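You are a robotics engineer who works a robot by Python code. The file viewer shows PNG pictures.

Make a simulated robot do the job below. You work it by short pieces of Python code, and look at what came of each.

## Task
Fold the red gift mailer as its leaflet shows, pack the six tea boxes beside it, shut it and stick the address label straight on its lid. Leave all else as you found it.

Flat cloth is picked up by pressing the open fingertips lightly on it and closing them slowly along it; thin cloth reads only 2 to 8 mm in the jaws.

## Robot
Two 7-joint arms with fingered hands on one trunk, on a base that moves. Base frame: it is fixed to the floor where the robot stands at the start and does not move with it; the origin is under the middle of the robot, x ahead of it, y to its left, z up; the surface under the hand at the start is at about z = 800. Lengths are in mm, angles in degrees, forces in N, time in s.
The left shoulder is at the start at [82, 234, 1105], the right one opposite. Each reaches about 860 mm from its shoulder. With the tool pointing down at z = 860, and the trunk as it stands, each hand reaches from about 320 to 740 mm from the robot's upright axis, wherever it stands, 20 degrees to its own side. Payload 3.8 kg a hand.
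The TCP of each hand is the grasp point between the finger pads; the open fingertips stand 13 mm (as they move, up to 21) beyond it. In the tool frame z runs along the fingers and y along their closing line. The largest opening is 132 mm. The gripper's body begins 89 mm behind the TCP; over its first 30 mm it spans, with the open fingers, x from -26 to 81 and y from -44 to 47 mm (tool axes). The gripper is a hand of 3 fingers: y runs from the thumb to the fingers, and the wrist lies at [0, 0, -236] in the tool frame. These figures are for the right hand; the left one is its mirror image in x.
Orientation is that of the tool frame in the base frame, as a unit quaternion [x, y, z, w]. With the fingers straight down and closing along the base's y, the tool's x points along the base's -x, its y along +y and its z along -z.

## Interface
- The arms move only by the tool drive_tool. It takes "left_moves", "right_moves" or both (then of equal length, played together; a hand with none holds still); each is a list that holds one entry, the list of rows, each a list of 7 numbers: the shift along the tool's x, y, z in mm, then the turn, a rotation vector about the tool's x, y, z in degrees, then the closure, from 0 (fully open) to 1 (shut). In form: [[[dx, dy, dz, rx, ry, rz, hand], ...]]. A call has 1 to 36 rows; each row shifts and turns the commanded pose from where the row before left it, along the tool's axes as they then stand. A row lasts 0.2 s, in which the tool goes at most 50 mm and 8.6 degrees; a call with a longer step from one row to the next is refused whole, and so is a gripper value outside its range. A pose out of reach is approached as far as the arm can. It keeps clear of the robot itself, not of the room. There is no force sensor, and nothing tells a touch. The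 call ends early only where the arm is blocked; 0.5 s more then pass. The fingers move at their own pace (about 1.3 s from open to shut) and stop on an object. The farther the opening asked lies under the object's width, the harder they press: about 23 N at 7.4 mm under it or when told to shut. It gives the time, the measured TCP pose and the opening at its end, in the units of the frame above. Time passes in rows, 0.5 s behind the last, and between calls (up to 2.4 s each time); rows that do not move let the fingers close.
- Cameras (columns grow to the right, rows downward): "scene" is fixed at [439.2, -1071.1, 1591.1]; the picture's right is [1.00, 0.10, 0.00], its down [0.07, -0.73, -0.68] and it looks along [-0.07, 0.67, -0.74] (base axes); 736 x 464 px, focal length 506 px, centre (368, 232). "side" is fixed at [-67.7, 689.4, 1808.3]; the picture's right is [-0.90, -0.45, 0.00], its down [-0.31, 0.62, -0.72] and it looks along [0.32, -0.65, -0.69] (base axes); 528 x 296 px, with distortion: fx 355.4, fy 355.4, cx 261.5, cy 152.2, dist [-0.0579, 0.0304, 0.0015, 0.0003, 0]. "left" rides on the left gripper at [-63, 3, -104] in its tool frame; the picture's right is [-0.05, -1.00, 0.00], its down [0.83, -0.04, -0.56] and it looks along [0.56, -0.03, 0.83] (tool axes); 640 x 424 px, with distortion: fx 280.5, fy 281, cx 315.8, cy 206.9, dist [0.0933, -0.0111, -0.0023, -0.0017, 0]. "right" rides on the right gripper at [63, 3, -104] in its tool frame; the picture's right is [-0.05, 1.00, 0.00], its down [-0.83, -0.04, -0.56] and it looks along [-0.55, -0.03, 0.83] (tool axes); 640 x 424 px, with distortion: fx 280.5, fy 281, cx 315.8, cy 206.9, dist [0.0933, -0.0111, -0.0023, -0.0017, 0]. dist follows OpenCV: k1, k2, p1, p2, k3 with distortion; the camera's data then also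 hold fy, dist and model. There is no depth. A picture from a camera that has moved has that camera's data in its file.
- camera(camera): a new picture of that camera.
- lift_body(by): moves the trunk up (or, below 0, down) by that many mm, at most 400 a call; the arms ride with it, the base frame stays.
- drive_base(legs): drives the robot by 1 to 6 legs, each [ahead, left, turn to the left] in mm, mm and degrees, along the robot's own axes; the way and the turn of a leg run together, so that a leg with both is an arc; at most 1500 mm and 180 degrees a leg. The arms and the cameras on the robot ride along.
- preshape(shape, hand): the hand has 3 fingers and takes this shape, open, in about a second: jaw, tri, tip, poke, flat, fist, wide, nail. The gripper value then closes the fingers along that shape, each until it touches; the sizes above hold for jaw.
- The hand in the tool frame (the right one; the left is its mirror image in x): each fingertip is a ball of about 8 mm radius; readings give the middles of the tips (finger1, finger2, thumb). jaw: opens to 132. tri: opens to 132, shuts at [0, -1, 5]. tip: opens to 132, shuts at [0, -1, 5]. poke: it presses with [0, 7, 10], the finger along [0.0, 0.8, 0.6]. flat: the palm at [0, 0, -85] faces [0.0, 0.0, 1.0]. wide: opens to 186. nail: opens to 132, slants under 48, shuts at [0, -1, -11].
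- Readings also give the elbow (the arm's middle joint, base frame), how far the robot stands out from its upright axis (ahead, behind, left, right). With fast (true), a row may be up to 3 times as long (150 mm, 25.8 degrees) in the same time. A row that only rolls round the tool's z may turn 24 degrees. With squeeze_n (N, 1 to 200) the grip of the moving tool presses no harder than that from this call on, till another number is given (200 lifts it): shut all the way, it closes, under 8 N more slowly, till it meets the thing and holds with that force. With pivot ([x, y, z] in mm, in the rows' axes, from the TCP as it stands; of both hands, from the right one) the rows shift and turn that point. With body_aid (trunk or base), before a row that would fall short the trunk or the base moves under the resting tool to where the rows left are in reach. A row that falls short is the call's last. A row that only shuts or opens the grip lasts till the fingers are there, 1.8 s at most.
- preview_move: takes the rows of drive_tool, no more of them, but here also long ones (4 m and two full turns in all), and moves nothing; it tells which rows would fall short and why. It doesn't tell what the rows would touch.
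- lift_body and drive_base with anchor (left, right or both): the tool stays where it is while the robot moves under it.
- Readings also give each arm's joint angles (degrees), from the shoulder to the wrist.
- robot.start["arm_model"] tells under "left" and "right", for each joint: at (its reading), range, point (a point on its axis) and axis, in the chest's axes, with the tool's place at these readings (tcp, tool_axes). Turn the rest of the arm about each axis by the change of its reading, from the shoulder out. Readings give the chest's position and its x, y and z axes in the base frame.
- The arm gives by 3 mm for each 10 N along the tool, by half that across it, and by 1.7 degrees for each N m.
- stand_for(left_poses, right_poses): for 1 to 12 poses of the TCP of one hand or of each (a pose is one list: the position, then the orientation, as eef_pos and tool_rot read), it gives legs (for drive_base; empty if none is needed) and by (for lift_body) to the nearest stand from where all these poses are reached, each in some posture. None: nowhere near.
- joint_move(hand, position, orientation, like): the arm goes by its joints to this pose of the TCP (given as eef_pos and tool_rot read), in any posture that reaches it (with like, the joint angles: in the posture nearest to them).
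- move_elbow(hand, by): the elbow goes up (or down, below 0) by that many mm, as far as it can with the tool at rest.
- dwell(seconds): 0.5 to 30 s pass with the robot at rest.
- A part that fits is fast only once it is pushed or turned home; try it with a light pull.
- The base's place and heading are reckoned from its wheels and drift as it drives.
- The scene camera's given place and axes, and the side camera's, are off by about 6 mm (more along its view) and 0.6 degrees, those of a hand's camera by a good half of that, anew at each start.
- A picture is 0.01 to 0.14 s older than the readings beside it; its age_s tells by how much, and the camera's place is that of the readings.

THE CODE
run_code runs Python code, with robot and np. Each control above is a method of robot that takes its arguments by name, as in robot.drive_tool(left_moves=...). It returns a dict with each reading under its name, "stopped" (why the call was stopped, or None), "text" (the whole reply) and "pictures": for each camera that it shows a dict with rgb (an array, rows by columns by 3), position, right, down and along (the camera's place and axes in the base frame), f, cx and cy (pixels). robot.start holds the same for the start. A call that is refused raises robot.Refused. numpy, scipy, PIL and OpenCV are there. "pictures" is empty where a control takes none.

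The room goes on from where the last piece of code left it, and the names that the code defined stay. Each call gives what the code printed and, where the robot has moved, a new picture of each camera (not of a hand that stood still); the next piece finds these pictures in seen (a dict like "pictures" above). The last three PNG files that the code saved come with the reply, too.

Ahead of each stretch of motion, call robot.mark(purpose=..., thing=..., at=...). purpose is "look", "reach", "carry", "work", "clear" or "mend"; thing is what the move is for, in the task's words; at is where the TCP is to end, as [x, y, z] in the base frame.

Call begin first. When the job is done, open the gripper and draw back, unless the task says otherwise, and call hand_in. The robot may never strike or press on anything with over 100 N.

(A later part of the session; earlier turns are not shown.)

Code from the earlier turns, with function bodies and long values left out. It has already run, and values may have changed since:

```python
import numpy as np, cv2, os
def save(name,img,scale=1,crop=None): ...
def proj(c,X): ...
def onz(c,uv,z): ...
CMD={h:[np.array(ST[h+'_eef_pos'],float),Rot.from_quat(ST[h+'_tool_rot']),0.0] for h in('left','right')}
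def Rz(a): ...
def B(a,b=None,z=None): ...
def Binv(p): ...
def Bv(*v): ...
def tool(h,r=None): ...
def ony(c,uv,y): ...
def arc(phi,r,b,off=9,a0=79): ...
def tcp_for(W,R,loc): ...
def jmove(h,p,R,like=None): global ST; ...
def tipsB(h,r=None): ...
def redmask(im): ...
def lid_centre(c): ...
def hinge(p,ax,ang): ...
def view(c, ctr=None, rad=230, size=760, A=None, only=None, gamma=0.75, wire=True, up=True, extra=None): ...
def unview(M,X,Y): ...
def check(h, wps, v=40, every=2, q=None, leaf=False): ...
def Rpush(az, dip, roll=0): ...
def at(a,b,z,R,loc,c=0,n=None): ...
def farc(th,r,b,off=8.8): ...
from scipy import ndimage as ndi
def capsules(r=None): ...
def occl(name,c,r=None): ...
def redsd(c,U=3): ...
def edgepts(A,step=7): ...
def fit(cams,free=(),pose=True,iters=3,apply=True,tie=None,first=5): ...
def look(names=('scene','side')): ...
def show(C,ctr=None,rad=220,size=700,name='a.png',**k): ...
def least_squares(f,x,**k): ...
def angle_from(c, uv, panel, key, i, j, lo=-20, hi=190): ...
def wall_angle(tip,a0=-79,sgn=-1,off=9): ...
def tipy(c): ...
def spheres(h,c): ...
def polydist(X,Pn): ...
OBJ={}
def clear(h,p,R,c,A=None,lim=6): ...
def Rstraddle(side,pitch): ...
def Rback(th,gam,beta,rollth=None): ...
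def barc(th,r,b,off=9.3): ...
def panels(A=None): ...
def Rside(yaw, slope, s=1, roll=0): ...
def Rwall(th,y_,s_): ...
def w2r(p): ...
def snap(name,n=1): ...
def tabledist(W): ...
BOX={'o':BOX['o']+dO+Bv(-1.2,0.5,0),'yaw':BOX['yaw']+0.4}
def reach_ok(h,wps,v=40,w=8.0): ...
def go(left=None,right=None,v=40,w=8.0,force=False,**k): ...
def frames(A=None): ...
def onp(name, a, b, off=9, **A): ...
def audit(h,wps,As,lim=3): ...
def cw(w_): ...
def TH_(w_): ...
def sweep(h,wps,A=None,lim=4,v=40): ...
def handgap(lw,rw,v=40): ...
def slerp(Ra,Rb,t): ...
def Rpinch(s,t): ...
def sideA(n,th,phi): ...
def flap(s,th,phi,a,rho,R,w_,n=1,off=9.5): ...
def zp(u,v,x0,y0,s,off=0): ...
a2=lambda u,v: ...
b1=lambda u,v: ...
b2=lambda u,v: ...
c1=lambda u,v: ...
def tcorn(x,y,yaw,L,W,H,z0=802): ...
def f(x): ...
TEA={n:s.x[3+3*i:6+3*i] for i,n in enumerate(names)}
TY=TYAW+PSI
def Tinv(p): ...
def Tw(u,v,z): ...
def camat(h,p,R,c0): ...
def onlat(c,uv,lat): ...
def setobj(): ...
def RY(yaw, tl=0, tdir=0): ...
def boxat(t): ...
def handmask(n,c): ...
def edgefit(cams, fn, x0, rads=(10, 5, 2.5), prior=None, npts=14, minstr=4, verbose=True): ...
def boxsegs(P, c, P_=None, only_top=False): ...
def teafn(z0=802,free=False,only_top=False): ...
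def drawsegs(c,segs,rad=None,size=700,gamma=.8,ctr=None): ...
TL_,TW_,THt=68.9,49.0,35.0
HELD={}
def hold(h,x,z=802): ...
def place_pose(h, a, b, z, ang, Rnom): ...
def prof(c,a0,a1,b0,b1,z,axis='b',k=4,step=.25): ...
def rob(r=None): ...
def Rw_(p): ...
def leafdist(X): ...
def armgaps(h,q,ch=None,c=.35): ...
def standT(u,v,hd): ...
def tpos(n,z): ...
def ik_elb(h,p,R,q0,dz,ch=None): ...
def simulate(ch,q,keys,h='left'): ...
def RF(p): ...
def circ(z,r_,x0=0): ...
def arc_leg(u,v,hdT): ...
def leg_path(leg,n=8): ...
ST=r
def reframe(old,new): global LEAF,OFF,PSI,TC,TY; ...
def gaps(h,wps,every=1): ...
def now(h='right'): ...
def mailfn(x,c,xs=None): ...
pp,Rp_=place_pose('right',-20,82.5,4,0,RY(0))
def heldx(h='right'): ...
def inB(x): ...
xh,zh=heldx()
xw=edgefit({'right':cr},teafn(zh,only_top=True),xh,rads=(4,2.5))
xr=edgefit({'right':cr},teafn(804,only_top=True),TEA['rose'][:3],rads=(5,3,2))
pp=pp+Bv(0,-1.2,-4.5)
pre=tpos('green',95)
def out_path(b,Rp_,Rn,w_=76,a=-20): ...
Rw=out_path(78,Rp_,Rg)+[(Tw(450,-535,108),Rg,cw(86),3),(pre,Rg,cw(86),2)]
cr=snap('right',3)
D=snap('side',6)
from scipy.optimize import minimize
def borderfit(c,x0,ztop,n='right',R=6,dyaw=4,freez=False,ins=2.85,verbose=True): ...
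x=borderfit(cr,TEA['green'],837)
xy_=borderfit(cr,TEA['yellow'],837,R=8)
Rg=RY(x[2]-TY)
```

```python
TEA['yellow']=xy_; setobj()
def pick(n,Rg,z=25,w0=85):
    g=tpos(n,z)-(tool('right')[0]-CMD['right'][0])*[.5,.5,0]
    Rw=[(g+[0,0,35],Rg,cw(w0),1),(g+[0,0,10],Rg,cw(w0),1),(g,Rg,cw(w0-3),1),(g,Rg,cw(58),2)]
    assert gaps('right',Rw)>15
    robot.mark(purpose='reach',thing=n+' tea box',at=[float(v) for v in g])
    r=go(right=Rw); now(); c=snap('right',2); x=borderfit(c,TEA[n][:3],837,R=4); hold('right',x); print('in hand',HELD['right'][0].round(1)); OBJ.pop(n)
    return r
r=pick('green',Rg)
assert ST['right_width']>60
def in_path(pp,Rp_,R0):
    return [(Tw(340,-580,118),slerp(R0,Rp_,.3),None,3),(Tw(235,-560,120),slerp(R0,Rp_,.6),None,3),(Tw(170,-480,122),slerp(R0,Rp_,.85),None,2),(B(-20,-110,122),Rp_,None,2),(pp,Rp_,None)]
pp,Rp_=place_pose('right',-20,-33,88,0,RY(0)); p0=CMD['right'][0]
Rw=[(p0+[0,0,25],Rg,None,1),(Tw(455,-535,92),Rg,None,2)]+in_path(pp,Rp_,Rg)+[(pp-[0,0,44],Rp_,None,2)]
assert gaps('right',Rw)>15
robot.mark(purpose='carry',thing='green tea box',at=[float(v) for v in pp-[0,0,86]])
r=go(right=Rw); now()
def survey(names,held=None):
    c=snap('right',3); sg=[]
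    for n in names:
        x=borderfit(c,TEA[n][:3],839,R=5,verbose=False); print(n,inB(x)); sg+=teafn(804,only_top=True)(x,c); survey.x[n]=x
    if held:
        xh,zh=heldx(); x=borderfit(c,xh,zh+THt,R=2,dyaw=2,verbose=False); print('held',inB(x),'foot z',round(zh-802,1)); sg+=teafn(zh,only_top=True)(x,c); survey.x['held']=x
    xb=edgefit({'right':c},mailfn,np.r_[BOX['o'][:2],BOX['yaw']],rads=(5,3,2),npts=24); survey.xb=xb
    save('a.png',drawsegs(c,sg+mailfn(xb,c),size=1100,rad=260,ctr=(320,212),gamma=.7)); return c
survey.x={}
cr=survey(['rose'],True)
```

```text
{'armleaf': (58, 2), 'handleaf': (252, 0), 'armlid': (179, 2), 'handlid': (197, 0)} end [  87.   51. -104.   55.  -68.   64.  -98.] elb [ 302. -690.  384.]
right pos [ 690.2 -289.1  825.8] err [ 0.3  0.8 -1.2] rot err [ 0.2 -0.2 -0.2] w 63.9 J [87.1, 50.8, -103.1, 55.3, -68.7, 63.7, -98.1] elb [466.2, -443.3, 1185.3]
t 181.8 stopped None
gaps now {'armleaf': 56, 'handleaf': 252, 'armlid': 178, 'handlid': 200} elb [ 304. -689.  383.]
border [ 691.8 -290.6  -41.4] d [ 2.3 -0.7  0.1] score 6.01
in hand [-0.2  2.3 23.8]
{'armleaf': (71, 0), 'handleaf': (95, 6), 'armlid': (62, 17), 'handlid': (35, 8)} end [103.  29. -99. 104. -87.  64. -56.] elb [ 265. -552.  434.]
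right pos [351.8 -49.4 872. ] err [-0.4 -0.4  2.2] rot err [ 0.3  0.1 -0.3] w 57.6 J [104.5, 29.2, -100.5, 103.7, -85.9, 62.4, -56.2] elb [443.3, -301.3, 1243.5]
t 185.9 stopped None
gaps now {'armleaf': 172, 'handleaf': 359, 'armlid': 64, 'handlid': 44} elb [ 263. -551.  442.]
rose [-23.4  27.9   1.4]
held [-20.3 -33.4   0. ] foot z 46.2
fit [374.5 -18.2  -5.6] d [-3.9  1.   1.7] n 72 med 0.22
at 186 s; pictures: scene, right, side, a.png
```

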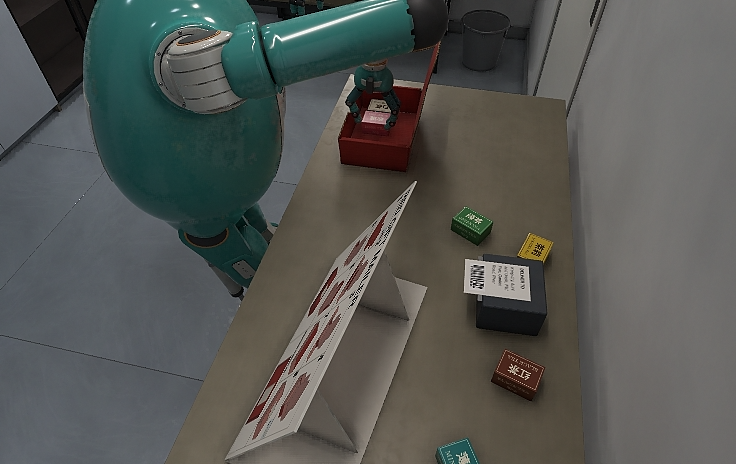

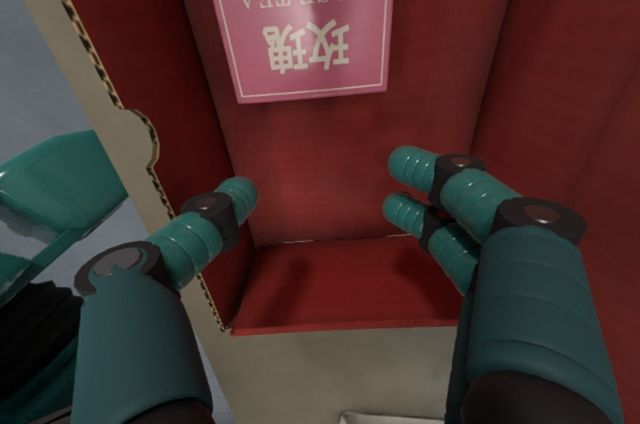

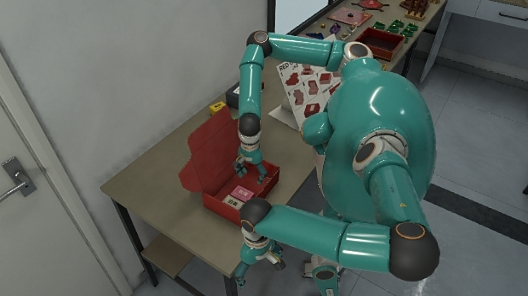

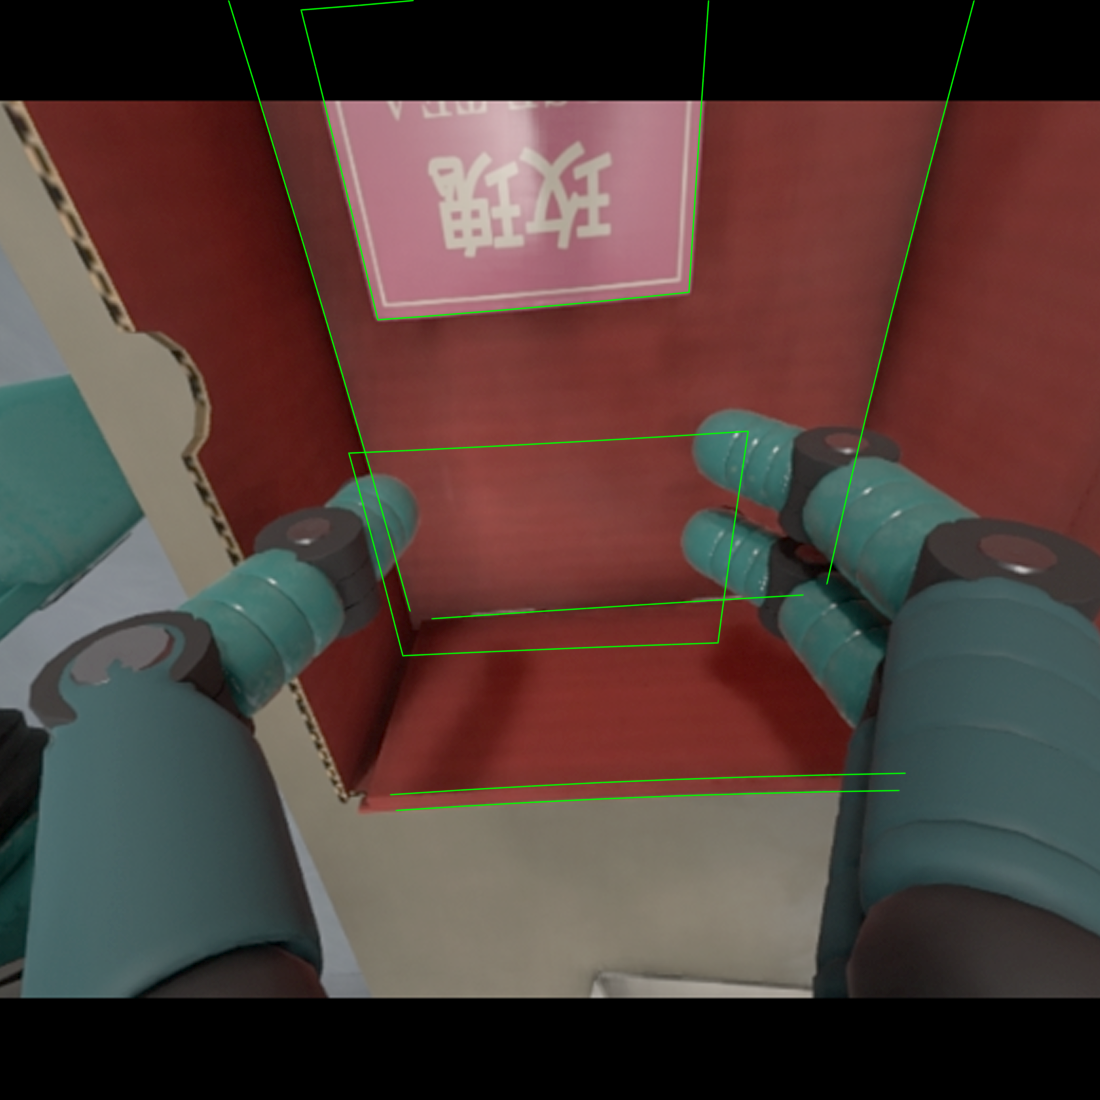

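```python
def setbox(xb):
    # the packed boxes ride with the mailer
    rel={n:np.r_[Binv(np.r_[t[:2],802])[:2],t[2]-BOX['yaw']] for n,t in TEA.items() if len(t)>3}
    BOX['o']=np.r_[xb[:2],802]; BOX['yaw']=xb[2]
    for n,t in rel.items(): TEA[n]=np.r_[B(t[0],t[1],0)[:2],t[2]+BOX['yaw'],1]
    setobj()
setbox(survey.xb); TEA['rose']=np.r_[survey.x['rose'],1]; print('rose',inB(TEA['rose']))
S=snap('scene',8); D=snap('side',8)
c0=onz(S,(471,219.5),837); print(c0)
x=borderfit(S,np.r_[c0[:2],-38],837,n=None,R=5,dyaw=16)
x=edgefit({'scene':S},teafn(),x,rads=(5,3))
save('a.png',np.hstack([drawsegs(S,teafn()(x,S)),drawsegs(D,teafn()(x,D))])); print(Tinv(np.r_[x[:2],802]),x[2]-TY)
```

```text
rose [-18.6  27.9  -0.3]
[ 582.44228172 -326.2450525   837.        ]
border [ 585.7 -326.1  -36.3] d [3.3 0.1 1.7] score 1.86
fit [ 585.2 -326.7  -35.9] d [-0.5 -0.6  0.4] n 113 med 0.08
[ 4.07377138e+02 -5.59016298e+02  1.13686838e-13] -28.836787871556723
at 186 s; pictures: a.png
```

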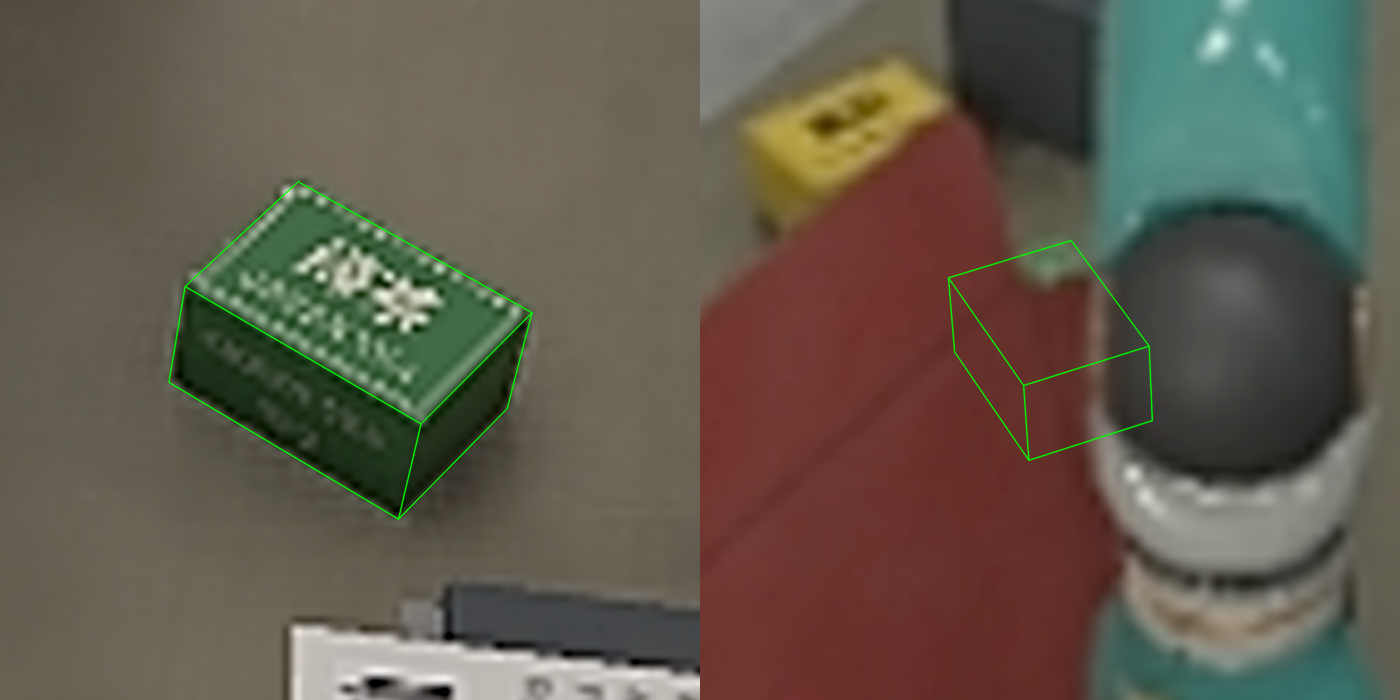

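```python
TEA['green']=x; setobj()
Rg=RY(x[2]-TY); pre=tpos('green',90); R0=CMD['right'][1]
Rw=[(B(-20,-50,100),R0,cw(66),1),(B(-20,-110,112),R0,cw(72),2),(Tw(170,-480,115),slerp(R0,Rg,.2),cw(78),2),(Tw(235,-560,115),slerp(R0,Rg,.5),cw(82),2),(Tw(335,-575,105),slerp(R0,Rg,.85),cw(86),3),(pre,Rg,cw(86),2)]
assert gaps('right',Rw)>15; sweep('right',Rw,lim=3)
robot.mark(purpose='mend',thing='green tea box',at=[float(v) for v in tpos('green',25)])
r=go(right=Rw); now()
cr=snap('right',3); x=borderfit(cr,TEA['green'],837); TEA['green']=x; setobj(); Rg=RY(x[2]-TY)
def pick(n,Rg,z=24,w0=85,purpose='reach'):
    g=tpos(n,z)-(tool('right')[0]-CMD['right'][0])*[.5,.5,0]
    Rw=[(g+[0,0,35],Rg,cw(w0),1),(g+[0,0,10],Rg,cw(w0),1),(g,Rg,cw(w0-3),1),(g,Rg,1,1),(g,Rg,1,1)]
    Rw[3]=(g,Rg,cw(60),1)
    assert gaps('right',Rw)>15
    robot.mark(purpose=purpose,thing=n+' tea box',at=[float(v) for v in g])
    r=go(right=Rw,squeeze_n=18); now(); c=snap('right',2); x=borderfit(c,TEA[n][:3],837,R=4); hold('right',x); print('in hand',HELD['right'][0].round(1),ST['right_fingertips']); OBJ.pop(n)
    return r
r=pick('green',Rg,purpose='mend')
```

```text
{'armleaf': (84, 10), 'handleaf': (97, 9), 'armlid': (81, 0), 'handlid': (34, 4)} end [  98.   73. -108.   97.  -77.   61.  -83.] elb [ 281. -793.  463.]
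right pos [ 585.4 -327.6  892. ] err [ 0.2 -0.9  0. ] rot err [ 0.2  0.1 -0.1] w 86.6 J [98.3, 72.9, -108.4, 96.6, -77.2, 61.5, -83.4] elb [431.7, -542.4, 1262.8]
t 189.0 stopped None
gaps now {'armleaf': 89, 'handleaf': 150, 'armlid': 169, 'handlid': 121} elb [ 282. -792.  461.]
border [ 588.4 -326.2  -36.5] d [ 3.1  0.5 -0.6] score 5.74
{'armleaf': (54, 2), 'handleaf': (152, 0), 'armlid': (139, 2), 'handlid': (128, 0)} end [  92.   68. -110.   92.  -80.   55.  -83.] elb [ 291. -774.  429.]
right pos [ 588.6 -326.   826.2] err [ 0.3 -0.2  0.2] rot err [ 0.  0. -0.] w 62.8 J [92.2, 67.6, -110.7, 92.0, -79.7, 54.1, -82.6] elb [443.6, -526.9, 1232.5]
t 191.6 stopped None
gaps now {'armleaf': 55, 'handleaf': 152, 'armlid': 141, 'handlid': 135} elb [ 292. -775.  431.]
border [ 589.8 -327.3  -36.3] d [ 1.4 -1.   0.2] score 5.6
in hand [-0.3  1.7 24.2] [[11.9, 39.5, 5.4], [-11.8, 40.0, 5.0], [0.6, -40.1, 3.6]]
at 192 s; pictures: scene, right, side
```

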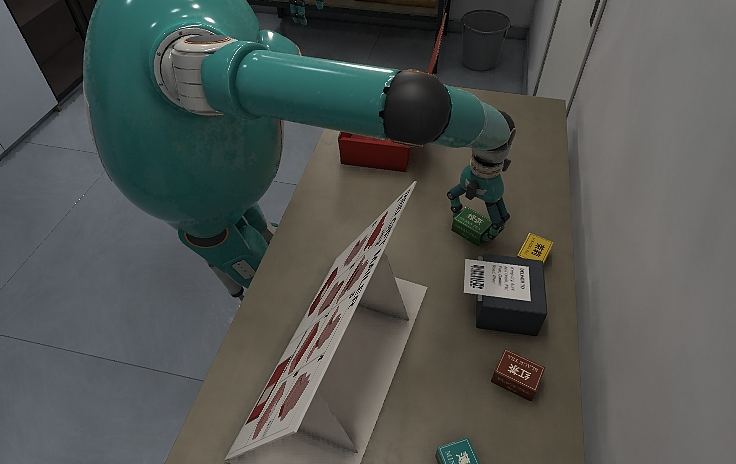

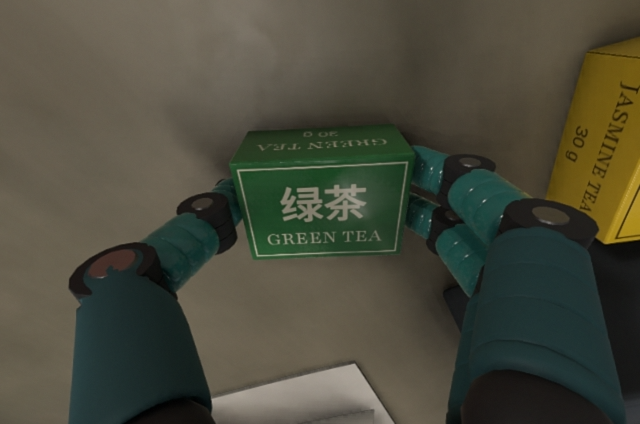

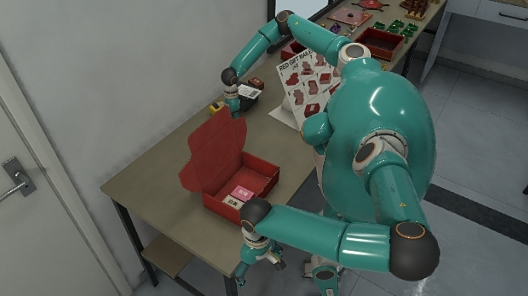

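```python
pp,Rp_=place_pose('right',-18,-31,88,0,RY(0)); p0=CMD['right'][0]
Rw=[(p0+[0,0,20],Rg,None,1),(Tw(335,-575,70),slerp(Rg,Rp_,.25),None,2),(Tw(235,-560,88),slerp(Rg,Rp_,.6),None,3),(Tw(170,-480,118),slerp(Rg,Rp_,.85),None,3)]
R2=[(B(-18,-110,122),Rp_,None,2),(pp,Rp_,None),(pp-[0,0,44],Rp_,None,2)]
assert gaps('right',Rw+R2)>15
robot.mark(purpose='carry',thing='green tea box',at=[float(v) for v in pp-[0,0,86]])
r=go(right=Rw); assert ST['right_width']>58
r=go(right=R2); now()
cr=survey(['rose'],True)
```

```text
{'armleaf': (61, 2), 'handleaf': (98, 4), 'armlid': (64, 14), 'handlid': (30, 5)} end [ 105.   29. -101.  103.  -86.   62.  -58.] elb [ 262. -548.  440.]
right pos [ 360.  -218.2  920.9] err [0.6 0.8 0.9] rot err [-0.1 -0.1 -0.2] w 62.7 J [108.6, 60.3, -105.7, 134.6, -90.5, 61.8, -53.6] elb [448.6, -466.7, 1297.0]
t 193.9 stopped None
right pos [352.6 -46.8 871.8] err [0.7 0.1 1.6] rot err [ 0.   0.  -0.2] w 62.7 J [105.0, 28.7, -101.2, 103.1, -85.4, 61.9, -58.3] elb [441.1, -294.2, 1245.3]
t 195.6 stopped None
gaps now {'armleaf': 174, 'handleaf': 359, 'armlid': 64, 'handlid': 40} elb [ 260. -545.  443.]
rose [-17.3  27.3  -0.4]
held [-16.2 -30.2  -0.2] foot z 45.6
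fit [375.8 -17.9  -5.5] d [1.3 0.4 0.1] n 60 med 0.25
at 196 s; pictures: scene, right, side, a.png
```

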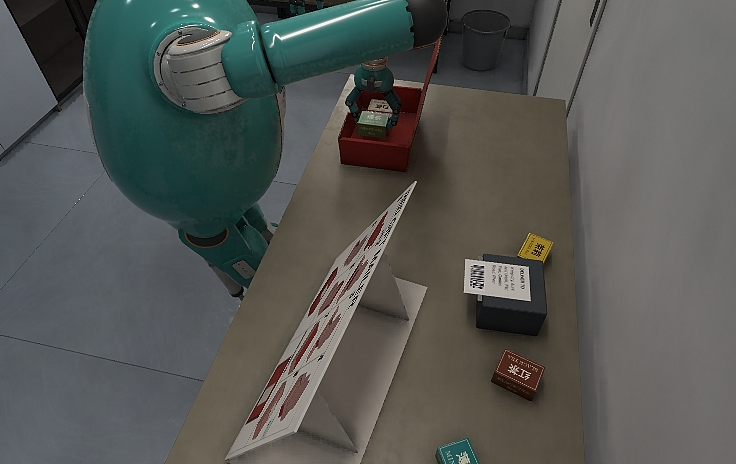

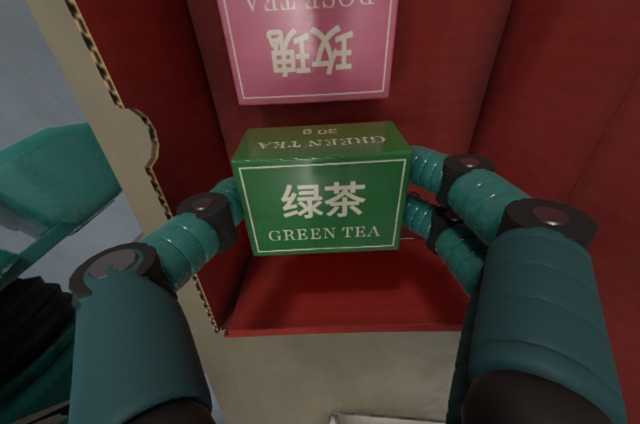

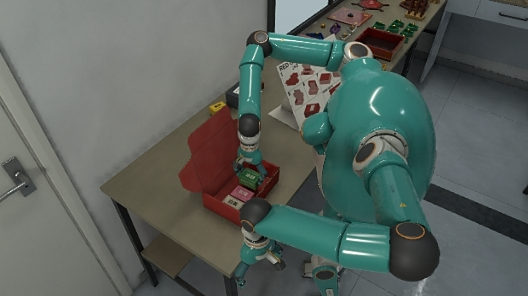

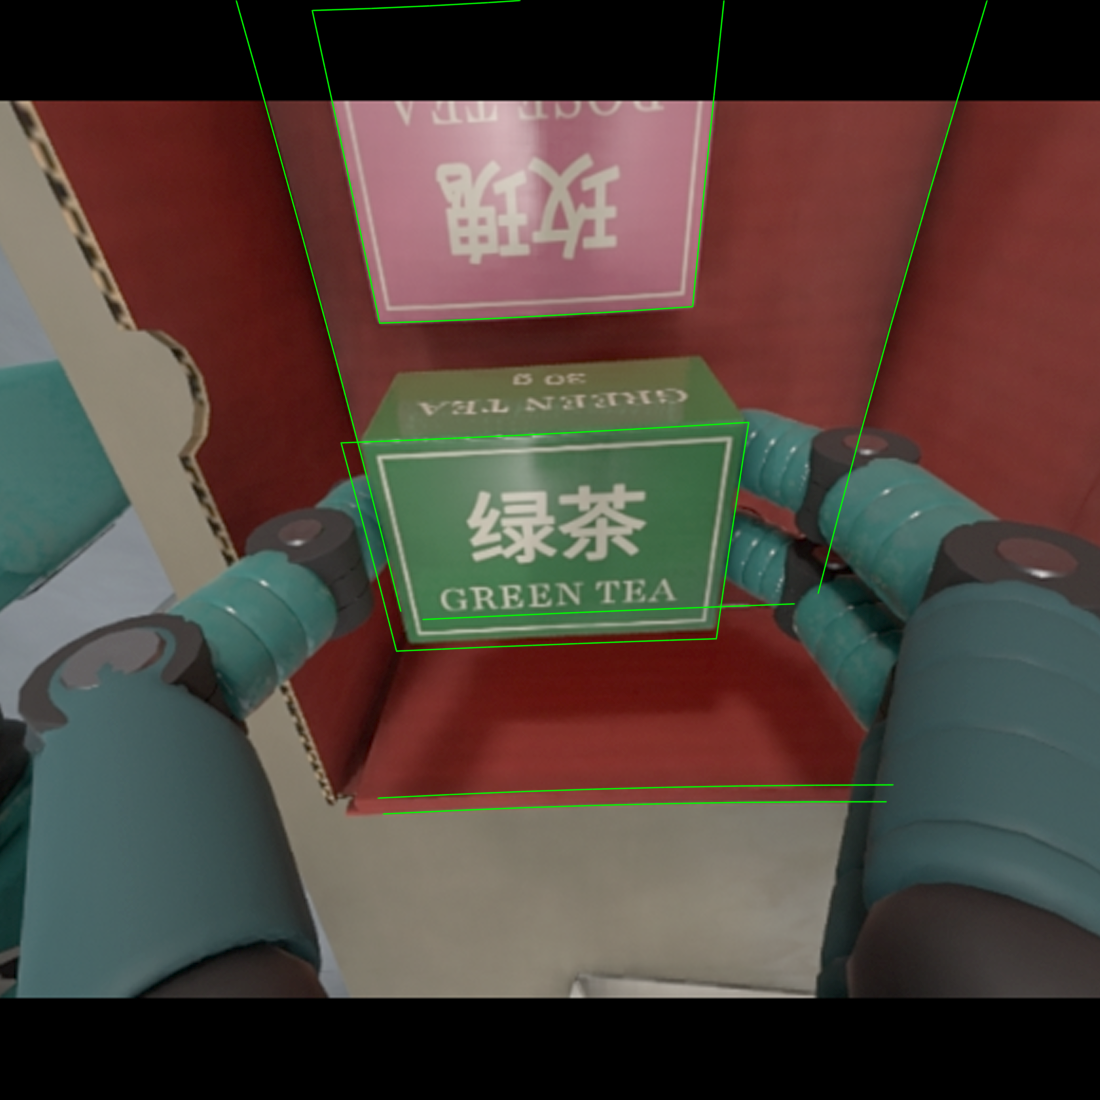

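```python
xh,zh=heldx(); xz=borderfit(cr,xh,zh+THt-3,R=2,dyaw=2,freez=True); drop=3-xz[3]; print('crept',drop,inB(xz))
setbox(survey.xb); TEA['rose']=np.r_[survey.x['rose'],1]; rb=inB(TEA['rose']); print(rb)
hold('right',xz,zh-drop)
err=tool('right')[0]-CMD['right'][0]
pp,Rp_=place_pose('right',-18,rb[1]-52,2,0,RY(0)); pp=pp-err*[1,1,0]
Rw=[(pp+Bv(0,-4,22),Rp_,None,1),(pp+Bv(0,-1,5),Rp_,None,1),(pp,Rp_,None,1),(pp,Rp_,cw(74),1)]
r=go(right=Rw)
TEA['green']=np.r_[B(-18,rb[1]-52,0)[:2],BOX['yaw'],1]; setobj()
cr=survey(['green'])
```

```text
border [356.6 -49.   -5.6  -1.7] d [ 2.3 -1.7  0.2] score 6.69
crept 4.7007347104920765 [-14.8 -32.3  -0. ]
[-18.5  26.9  -0.4]
right pos [351.6 -39.6 834.1] err [ 0.8 -0.6  1.2] rot err [ 0.   0.2 -0.1] w 73.9 J [102.6, 24.9, -104.0, 99.4, -87.8, 59.0, -57.9] elb [437.9, -282.5, 1221.2]
t 197.2 stopped None
green [-21.2 -25.   -0.7]
fit [375.7 -16.9  -4.9] d [-0.1  1.   0.6] n 54 med 0.64
at 197 s; pictures: scene, right, side, a.png
```

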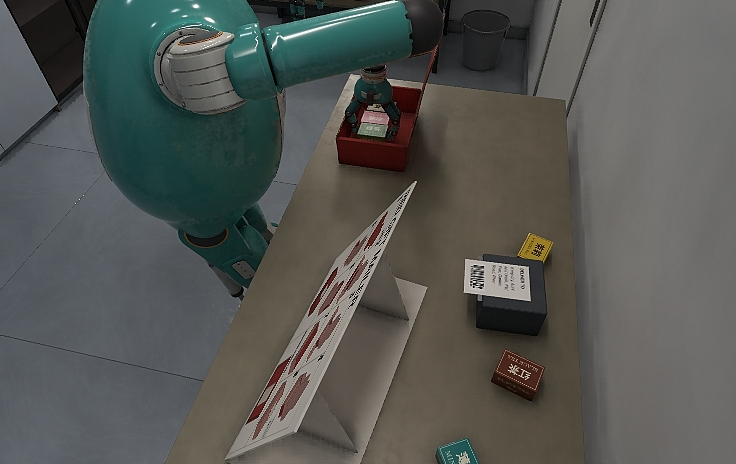

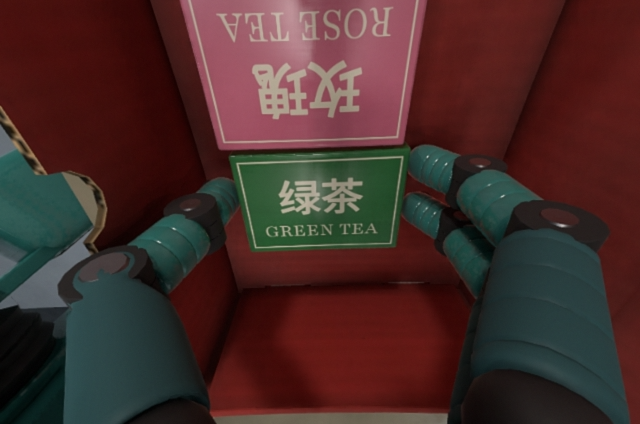

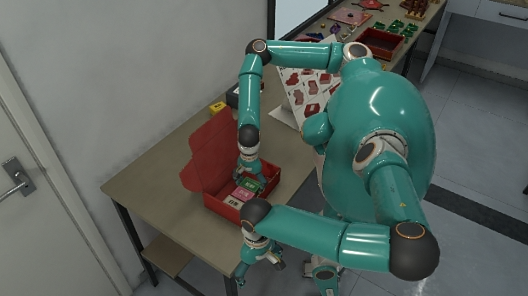

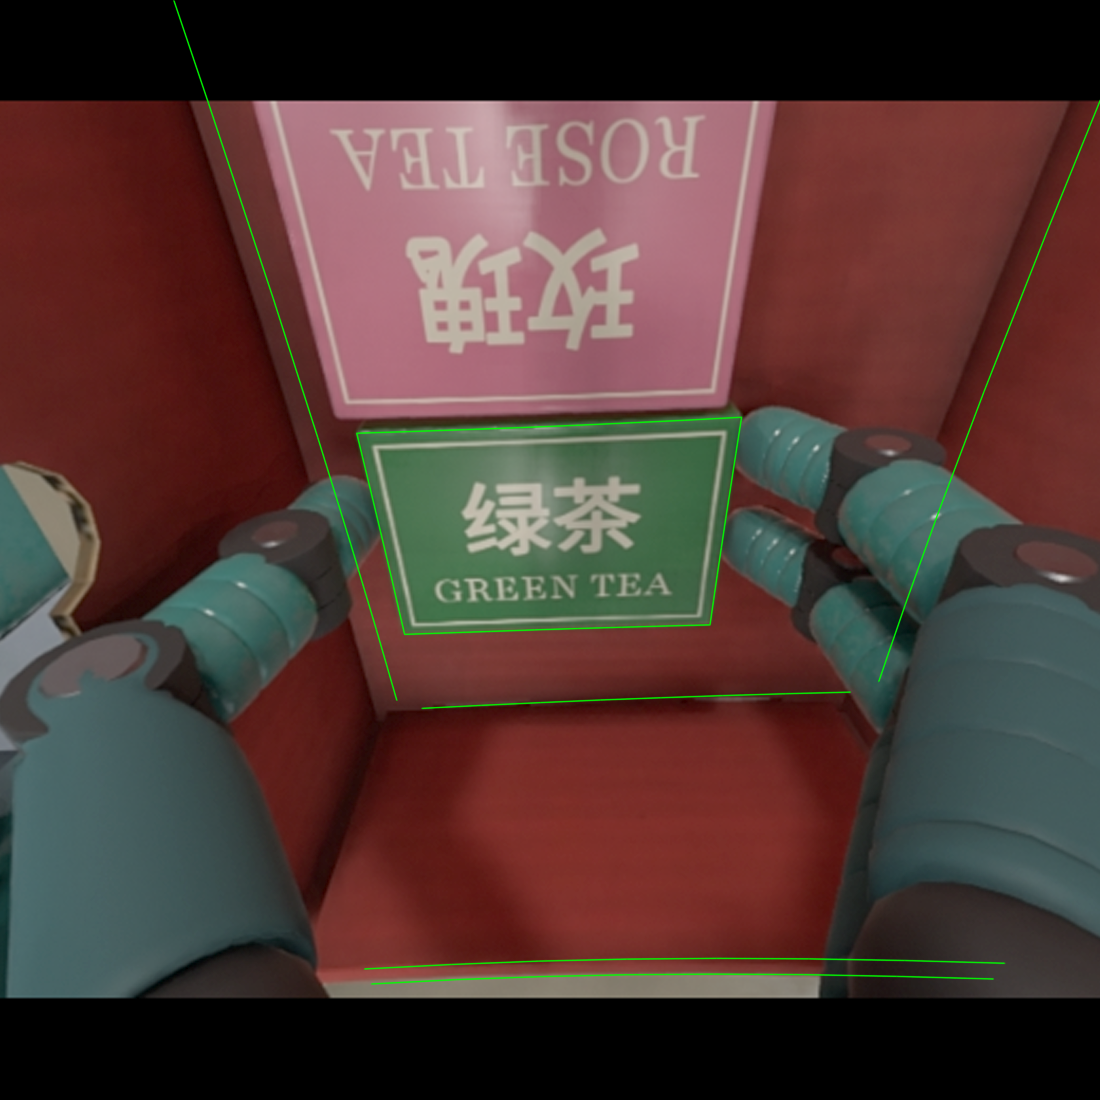

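```python
xb=edgefit({'right':cr},mailfn,np.r_[B(-6,0,0)[:2],BOX['yaw']],rads=(6,3,2),npts=24)
xg=survey.x['green']; setbox(xb); TEA['green']=np.r_[xg,1]; xr=borderfit(cr,TEA['rose'][:3],839,R=4); TEA['rose']=np.r_[xr,1]; setobj()
print('green',inB(xg),'rose',inB(xr),'tcp',Binv(tool('right')[0]).round(1),Tinv(BOX['o']).round(1),BOX['yaw']-TY)
t=Binv(CMD['right'][0]); Rp_=CMD['right'][1]
Rg=RY(TEA['black'][2]-TY); pre=tpos('black',100)
Rw=out_path(t[1],Rp_,Rg,76,t[0])+[(Tw(440,-650,128),Rg,cw(86),3),(Tw(475,-760,130),Rg,cw(86),3),(Tw(503,-850,120),Rg,cw(86),2),(pre,Rg,cw(86),2)]
assert gaps('right',Rw)>15; sweep('right',Rw,lim=3)
robot.mark(purpose='reach',thing='black tea box',at=[float(v) for v in tpos('black',17)])
r=go(right=Rw); now()
cr=snap('right',3); x=borderfit(cr,TEA['black'],837); xz=borderfit(cr,x,837,R=1,dyaw=0,freez=True)
save('a.png',drawsegs(cr,teafn()(x,cr)))
```

```text
fit [370.  -17.1  -6. ] d [ 0.1  0.2 -0.5] n 65 med 0.72
border [355.2  10.9  -6.8] d [ 0.9 -0.7 -0.4] score 3.39
green [-15.1 -25.4  -0.2] rose [-17.5  26.3  -0.8] tcp [-15.9 -24.3  32.1] [ 155.6 -278.3    0. ] 1.1215656220892551
{'armleaf': (92, 13), 'handleaf': (91, 13), 'armlid': (58, 0), 'handlid': (28, 6)} end [  86.   91. -112.   61.  -57.   65. -155.] elb [ 235. -893.  446.]
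right pos [ 650.6 -658.5  901.9] err [ 0.6 -1.3 -0.1] rot err [0.4 0.1 0.2] w 85.1 J [84.8, 90.6, -110.5, 59.8, -57.0, 66.0, -155.9] elb [374.7, -635.2, 1243.6]
t 202.2 stopped None
gaps now {'armleaf': 99, 'handleaf': 194, 'armlid': 358, 'handlid': 434} elb [ 237. -891.  442.]
border [ 651.7 -659.4  -24.5] d [ 1.7 -2.1 -0.4] score 5.28
border [ 651.8 -659.   -24.5    1.2] d [0.1 0.4 0. ] score 5.56
at 202 s; pictures: scene, right, side, a.png
```

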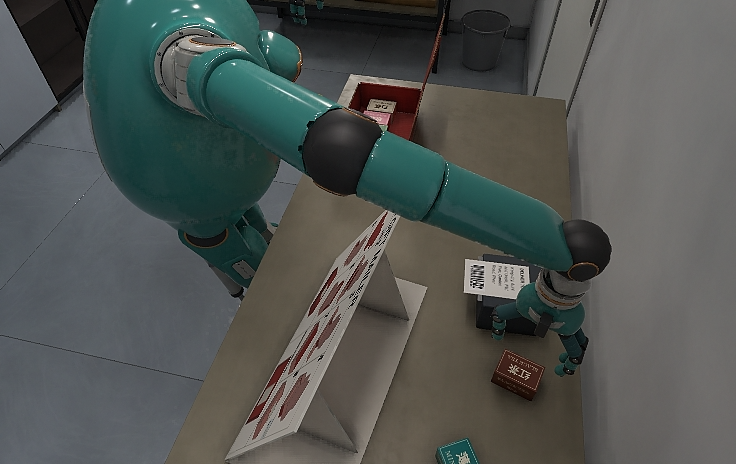

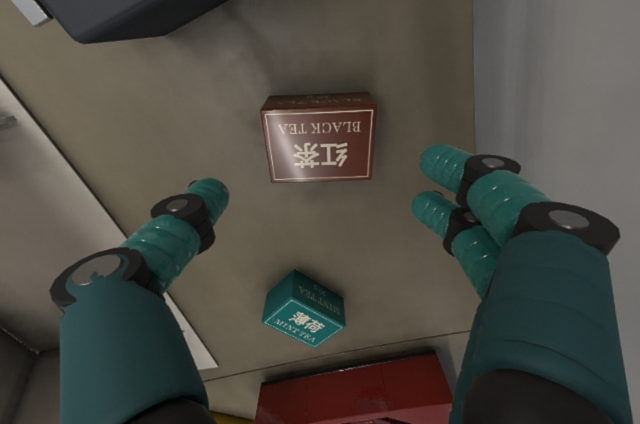

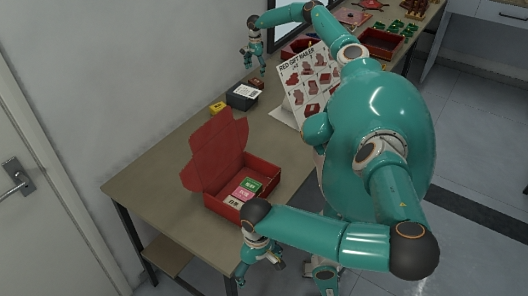

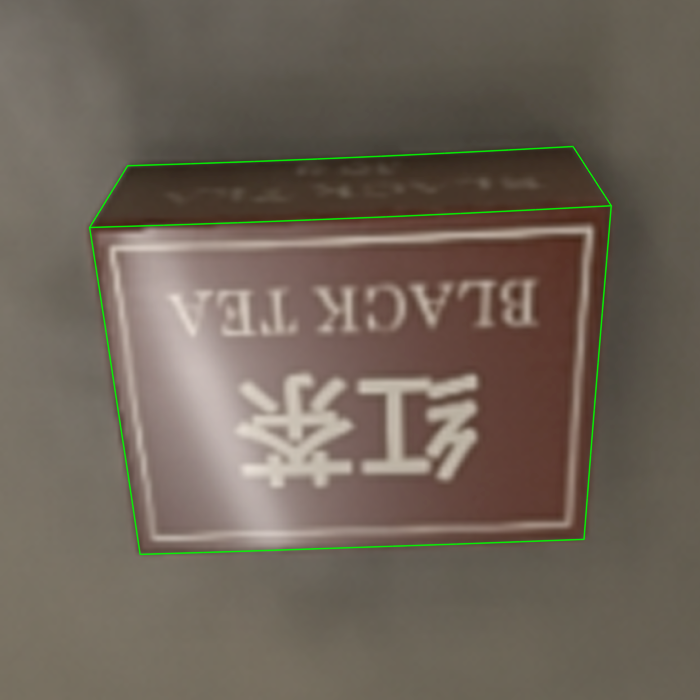

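```python
TEA['black']=x; TEA['mint']=borderfit(cr,TEA['mint'],837); setobj(); Rg=RY(x[2]-TY)
r=pick('black',Rg,z=18.5)
p0=CMD['right'][0]
robot.mark(purpose='carry',thing='black tea box',at=[float(v) for v in B(-15,-77,20)])
r=go(right=[(p0+[0,0,20],Rg,None,1),(p0+[-3,3,60],Rg,None,1),(Tw(503,-860,112),Rg,None,1)])
def creep():
    c=snap('right',2); xh,zh=heldx(); xz=borderfit(c,xh,zh+THt,R=2,dyaw=2,freez=True,verbose=False); print('crept',round(-xz[3],1),'shift',(xz[:3]-xh).round(1),'w',ST['right_width']); return xz,zh+xz[3]
creep()
```

```text
border [ 553.6 -819.3  -66.9] d [ 1.9 -2.3  1.2] score 2.42
{'armleaf': (52, 2), 'handleaf': (196, 0), 'armlid': (349, 2), 'handlid': (435, 0)} end [  74.   83. -110.   54.  -51.   57. -159.] elb [ 253. -875.  401.]
right pos [ 650.8 -658.9  820.7] err [-0.6 -0.2  0.2] rot err [0.  0.2 0. ] w 63.2 J [74.9, 83.2, -111.6, 54.1, -50.5, 57.0, -159.1] elb [394.5, -620.1, 1202.7]
t 204.4 stopped None
gaps now {'armleaf': 53, 'handleaf': 196, 'armlid': 348, 'handlid': 439} elb [ 254. -874.  401.]
border [ 654.4 -660.3  -24.5] d [ 2.7 -0.9  0. ] score 6.95
in hand [ 0.3  3.9 18.7] [[12.1, 39.9, 5.6], [-11.8, 39.5, 4.1], [-0.2, -40.2, 3.6]]
right pos [ 642.9 -637.1  914.2] err [-0.1  0.1  0.2] rot err [-0.3  0.1  0. ] w 63.1 J [88.8, 93.4, -110.5, 67.5, -61.9, 66.2, -149.0] elb [364.9, -643.2, 1256.4]
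t 205.5 stopped None
crept 0.4 shift [-1.9 -0.2 -0.3] w 63.1
at 205 s; pictures: scene, right, side
```

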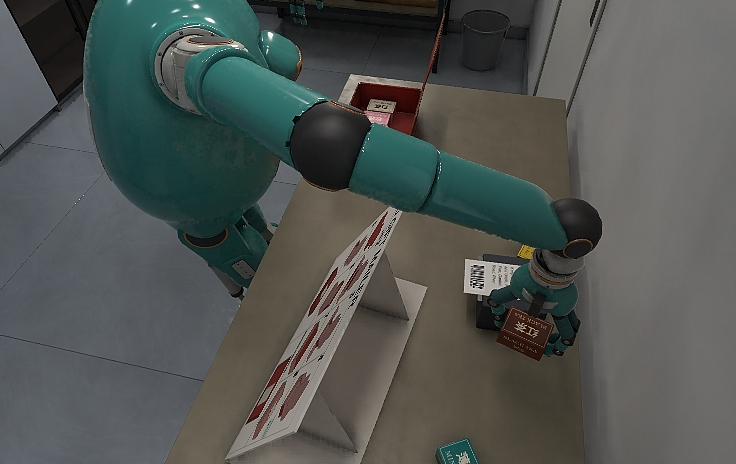

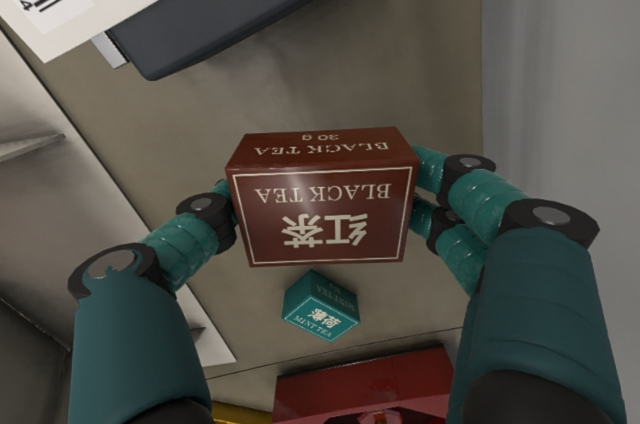

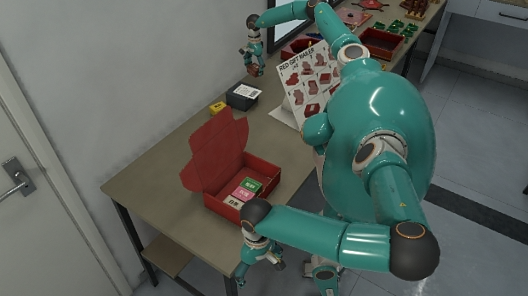

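```python
xz,zf=creep(); hold('right',xz,zf)
pp,Rp_=place_pose('right',-14,-82,90,0,RY(0))
Rw=[(Tw(480,-770,125),Rg,None,2),(Tw(435,-650,125),Rg,None,3),(Tw(340,-580,112),slerp(Rg,Rp_,.3),None,3),(Tw(235,-560,110),slerp(Rg,Rp_,.6),None,3),(Tw(165,-480,114),slerp(Rg,Rp_,.85),None,2),(pp,Rp_,None,3),(pp-[0,0,46],Rp_,None,2)]
assert gaps('right',Rw)>15
r=go(right=Rw); now()
xz,zf=creep(); print('held',inB(xz),zf-802)
cr=survey(['green'])
```

```text
crept 0.4 shift [-1.9 -0.2 -0.3] w 63.1
{'armleaf': (87, 6), 'handleaf': (91, 6), 'armlid': (64, 18), 'handlid': (34, 10)} end [ 104.   36. -102.  114.  -91.   62.  -53.] elb [ 279. -584.  442.]
right pos [346.9 -97.7 865.6] err [ 1.6 -1.5  0.5] rot err [ 0.3  0.2 -0. ] w 62.9 J [105.4, 35.5, -104.2, 114.0, -89.9, 59.1, -53.7] elb [451.4, -332.1, 1252.4]
t 209.7 stopped None
gaps now {'armleaf': 161, 'handleaf': 309, 'armlid': 66, 'handlid': 37} elb [ 275. -581.  450.]
crept -1.1 shift [-0.9  1.   0.1] w 62.9
held [-13.4 -82.3   0. ] 45.61842817702018
green [-15.3 -26.7  -0.4]
fit [370.2 -12.9  -6.5] d [ 0.2  4.2 -0.5] n 67 med 0.36
at 210 s; pictures: scene, right, side, a.png
```

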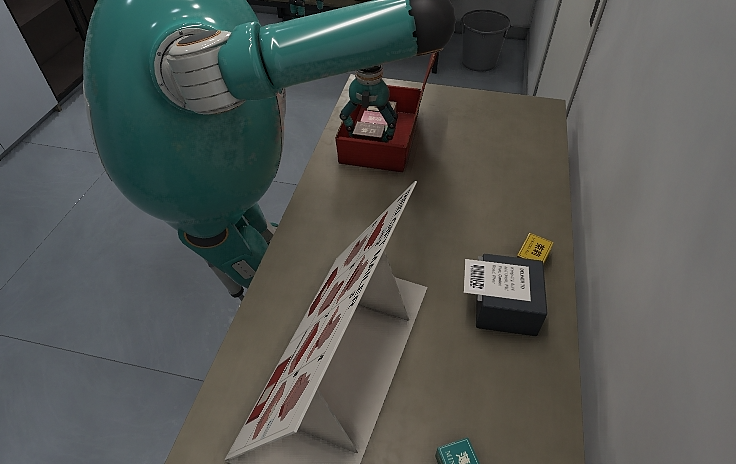

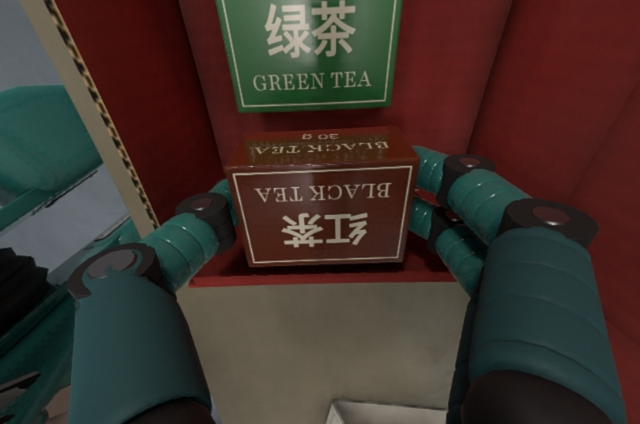

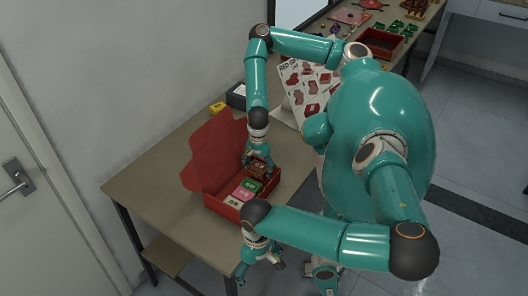

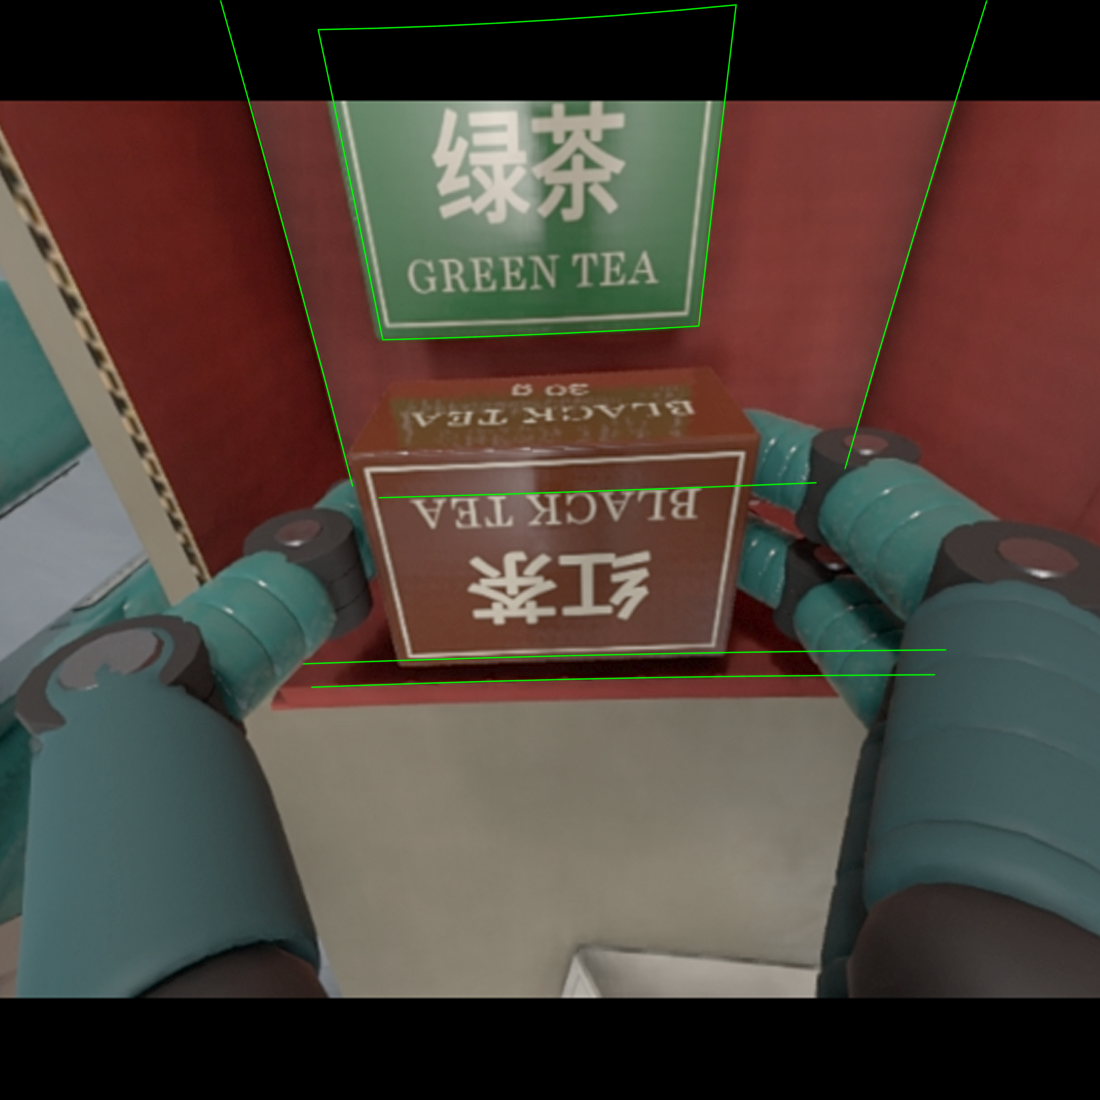

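```python
hold('right',xz,zf); err=tool('right')[0]-CMD['right'][0]
pp,Rp_=place_pose('right',-14.5,-78.3,2,0,RY(0)); pp=pp-err*[.7,.7,0]
r=go(right=[(pp+Bv(0,-4,22),Rp_,None,1),(pp+Bv(0,-2,5),Rp_,None,1),(pp,Rp_,None,1),(pp+Bv(1.5,0,0),Rp_,cw(73),1)])
TEA['black']=np.r_[B(-14.5,-78.3,0)[:2],BOX['yaw'],1]; setobj()
cr=survey(['green','black'])
print('front/back floor',prof(cr,-90,-65,-40,-10,2,'a',2),prof(cr,65,90,-60,-20,2,'a',2),'right floor',prof(cr,45,60,-125,-105,2,k=2),'top',prof(cr,-30,10,-135,-108,74.5,k=3))
# options for the back row
for y,tl in[(-90,20),(-90,25),(90,4),(90,8)]:
    for b in(50,-50): print(y,tl,b,clear('right',B(48,b,22),RY(y+BOX['yaw']-TY,tl),cw(74),lim=14))
```

```text
right pos [347.  -93.5 823.8] err [ 0.4 -0.9  1.8] rot err [0.3 0.2 0.1] w 69.2 J [101.6, 31.6, -107.5, 110.0, -94.2, 56.0, -52.8] elb [449.7, -318.8, 1225.4]
t 210.9 stopped None
green [-16.1 -24.7  -0.6]
black [-13.6 -76.9  -0. ]
fit [370.3 -16.2  -7.1] d [ 0.4  0.9 -1.1] n 44 med 0.28
front/back floor [(-77.8, 67.0), (-65.8, 39.0)] [(76.0, 35.400001525878906), (78.0, 9.300000190734863)] right floor [(-118.5, 10.800000190734863), (-112.0, 11.600000381469727)] top [(-122.2, 43.599998474121094), (-119.5, 4.099999904632568), (-115.5, 11.199999809265137)]
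-90 20 50 {'base': 'f2tip 3', 'back': 'f1tip 10', 'lid': 'cam 2', 'eBL': 'thp 10', 'sL': 'thp 13', 'pL': 'thp 7', 'iL': 'thp 5', 'table': 'f2tip 5', 'rose': 'f2m 2', 'green': 'f2m -0'}
-90 20 -50 {'base': 'f2tip 3', 'back': 'f1tip 10', 'lid': 'cam 2', 'eBR': 'f1p 11', 'sR': 'f2p 14', 'pR': 'f1p 6', 'iR': 'f2p 6', 'table': 'f2tip 5', 'rose': 'thm 14', 'green': 'thm 11', 'black': 'f2m -1'}
-90 25 50 {'base': 'f2tip 2', 'back': 'f1tip 10', 'lid': 'cam 13', 'eBL': 'thp 10', 'sL': 'thp 13', 'pL': 'thp 7', 'iL': 'thp 5', 'table': 'f2tip 4', 'rose': 'f2m -1', 'white': 'thm 13', 'green': 'f2m -2'}
-90 25 -50 {'base': 'f2tip 2', 'back': 'f1tip 10', 'lid': 'cam 13', 'eBR': 'f1p 11', 'sR': 'f2p 14', 'pR': 'f1p 6', 'iR': 'f2p 6', 'table': 'f2tip 4', 'rose': 'thm 12', 'green': 'thm 9', 'black': 'f2m -4'}
90 4 50 {'base': 'f1tip 6', 'back': 'f2tip 10', 'lid': 'block 6', 'eBL': 'f2p 10', 'sL': 'f2p 13', 'pL': 'f2p 6', 'iL': 'f2p 5', 'table': 'f1tip 8', 'white': 'f1m 9'}
90 4 -50 {'base': 'f1tip 6', 'back': 'f2tip 10', 'lid': 'block 6', 'eBR': 'thp 11', 'sR': 'thp 13', 'pR': 'thp 6', 'iR': 'thp 5', 'table': 'f1tip 8', 'rose': 'f1m 8', 'green': 'f1m 5'}
90 8 50 {'base': 'f1tip 5', 'back': 'f2tip 10', 'eBL': 'f2p 10', 'sL': 'f2p 13', 'pL': 'f2p 5', 'iL': 'f2p 5', 'table': 'f1tip 7', 'white': 'f1m 8'}
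90 8 -50 {'base': 'f1tip 5', 'back': 'f2tip 10', 'eBR': 'thp 11', 'sR': 'thp 13', 'pR': 'thp 6', 'iR': 'thp 5', 'table': 'f1tip 7', 'rose': 'f1m 7', 'green': 'f1m 4'}
at 211 s; pictures: scene, right, side, a.png
```

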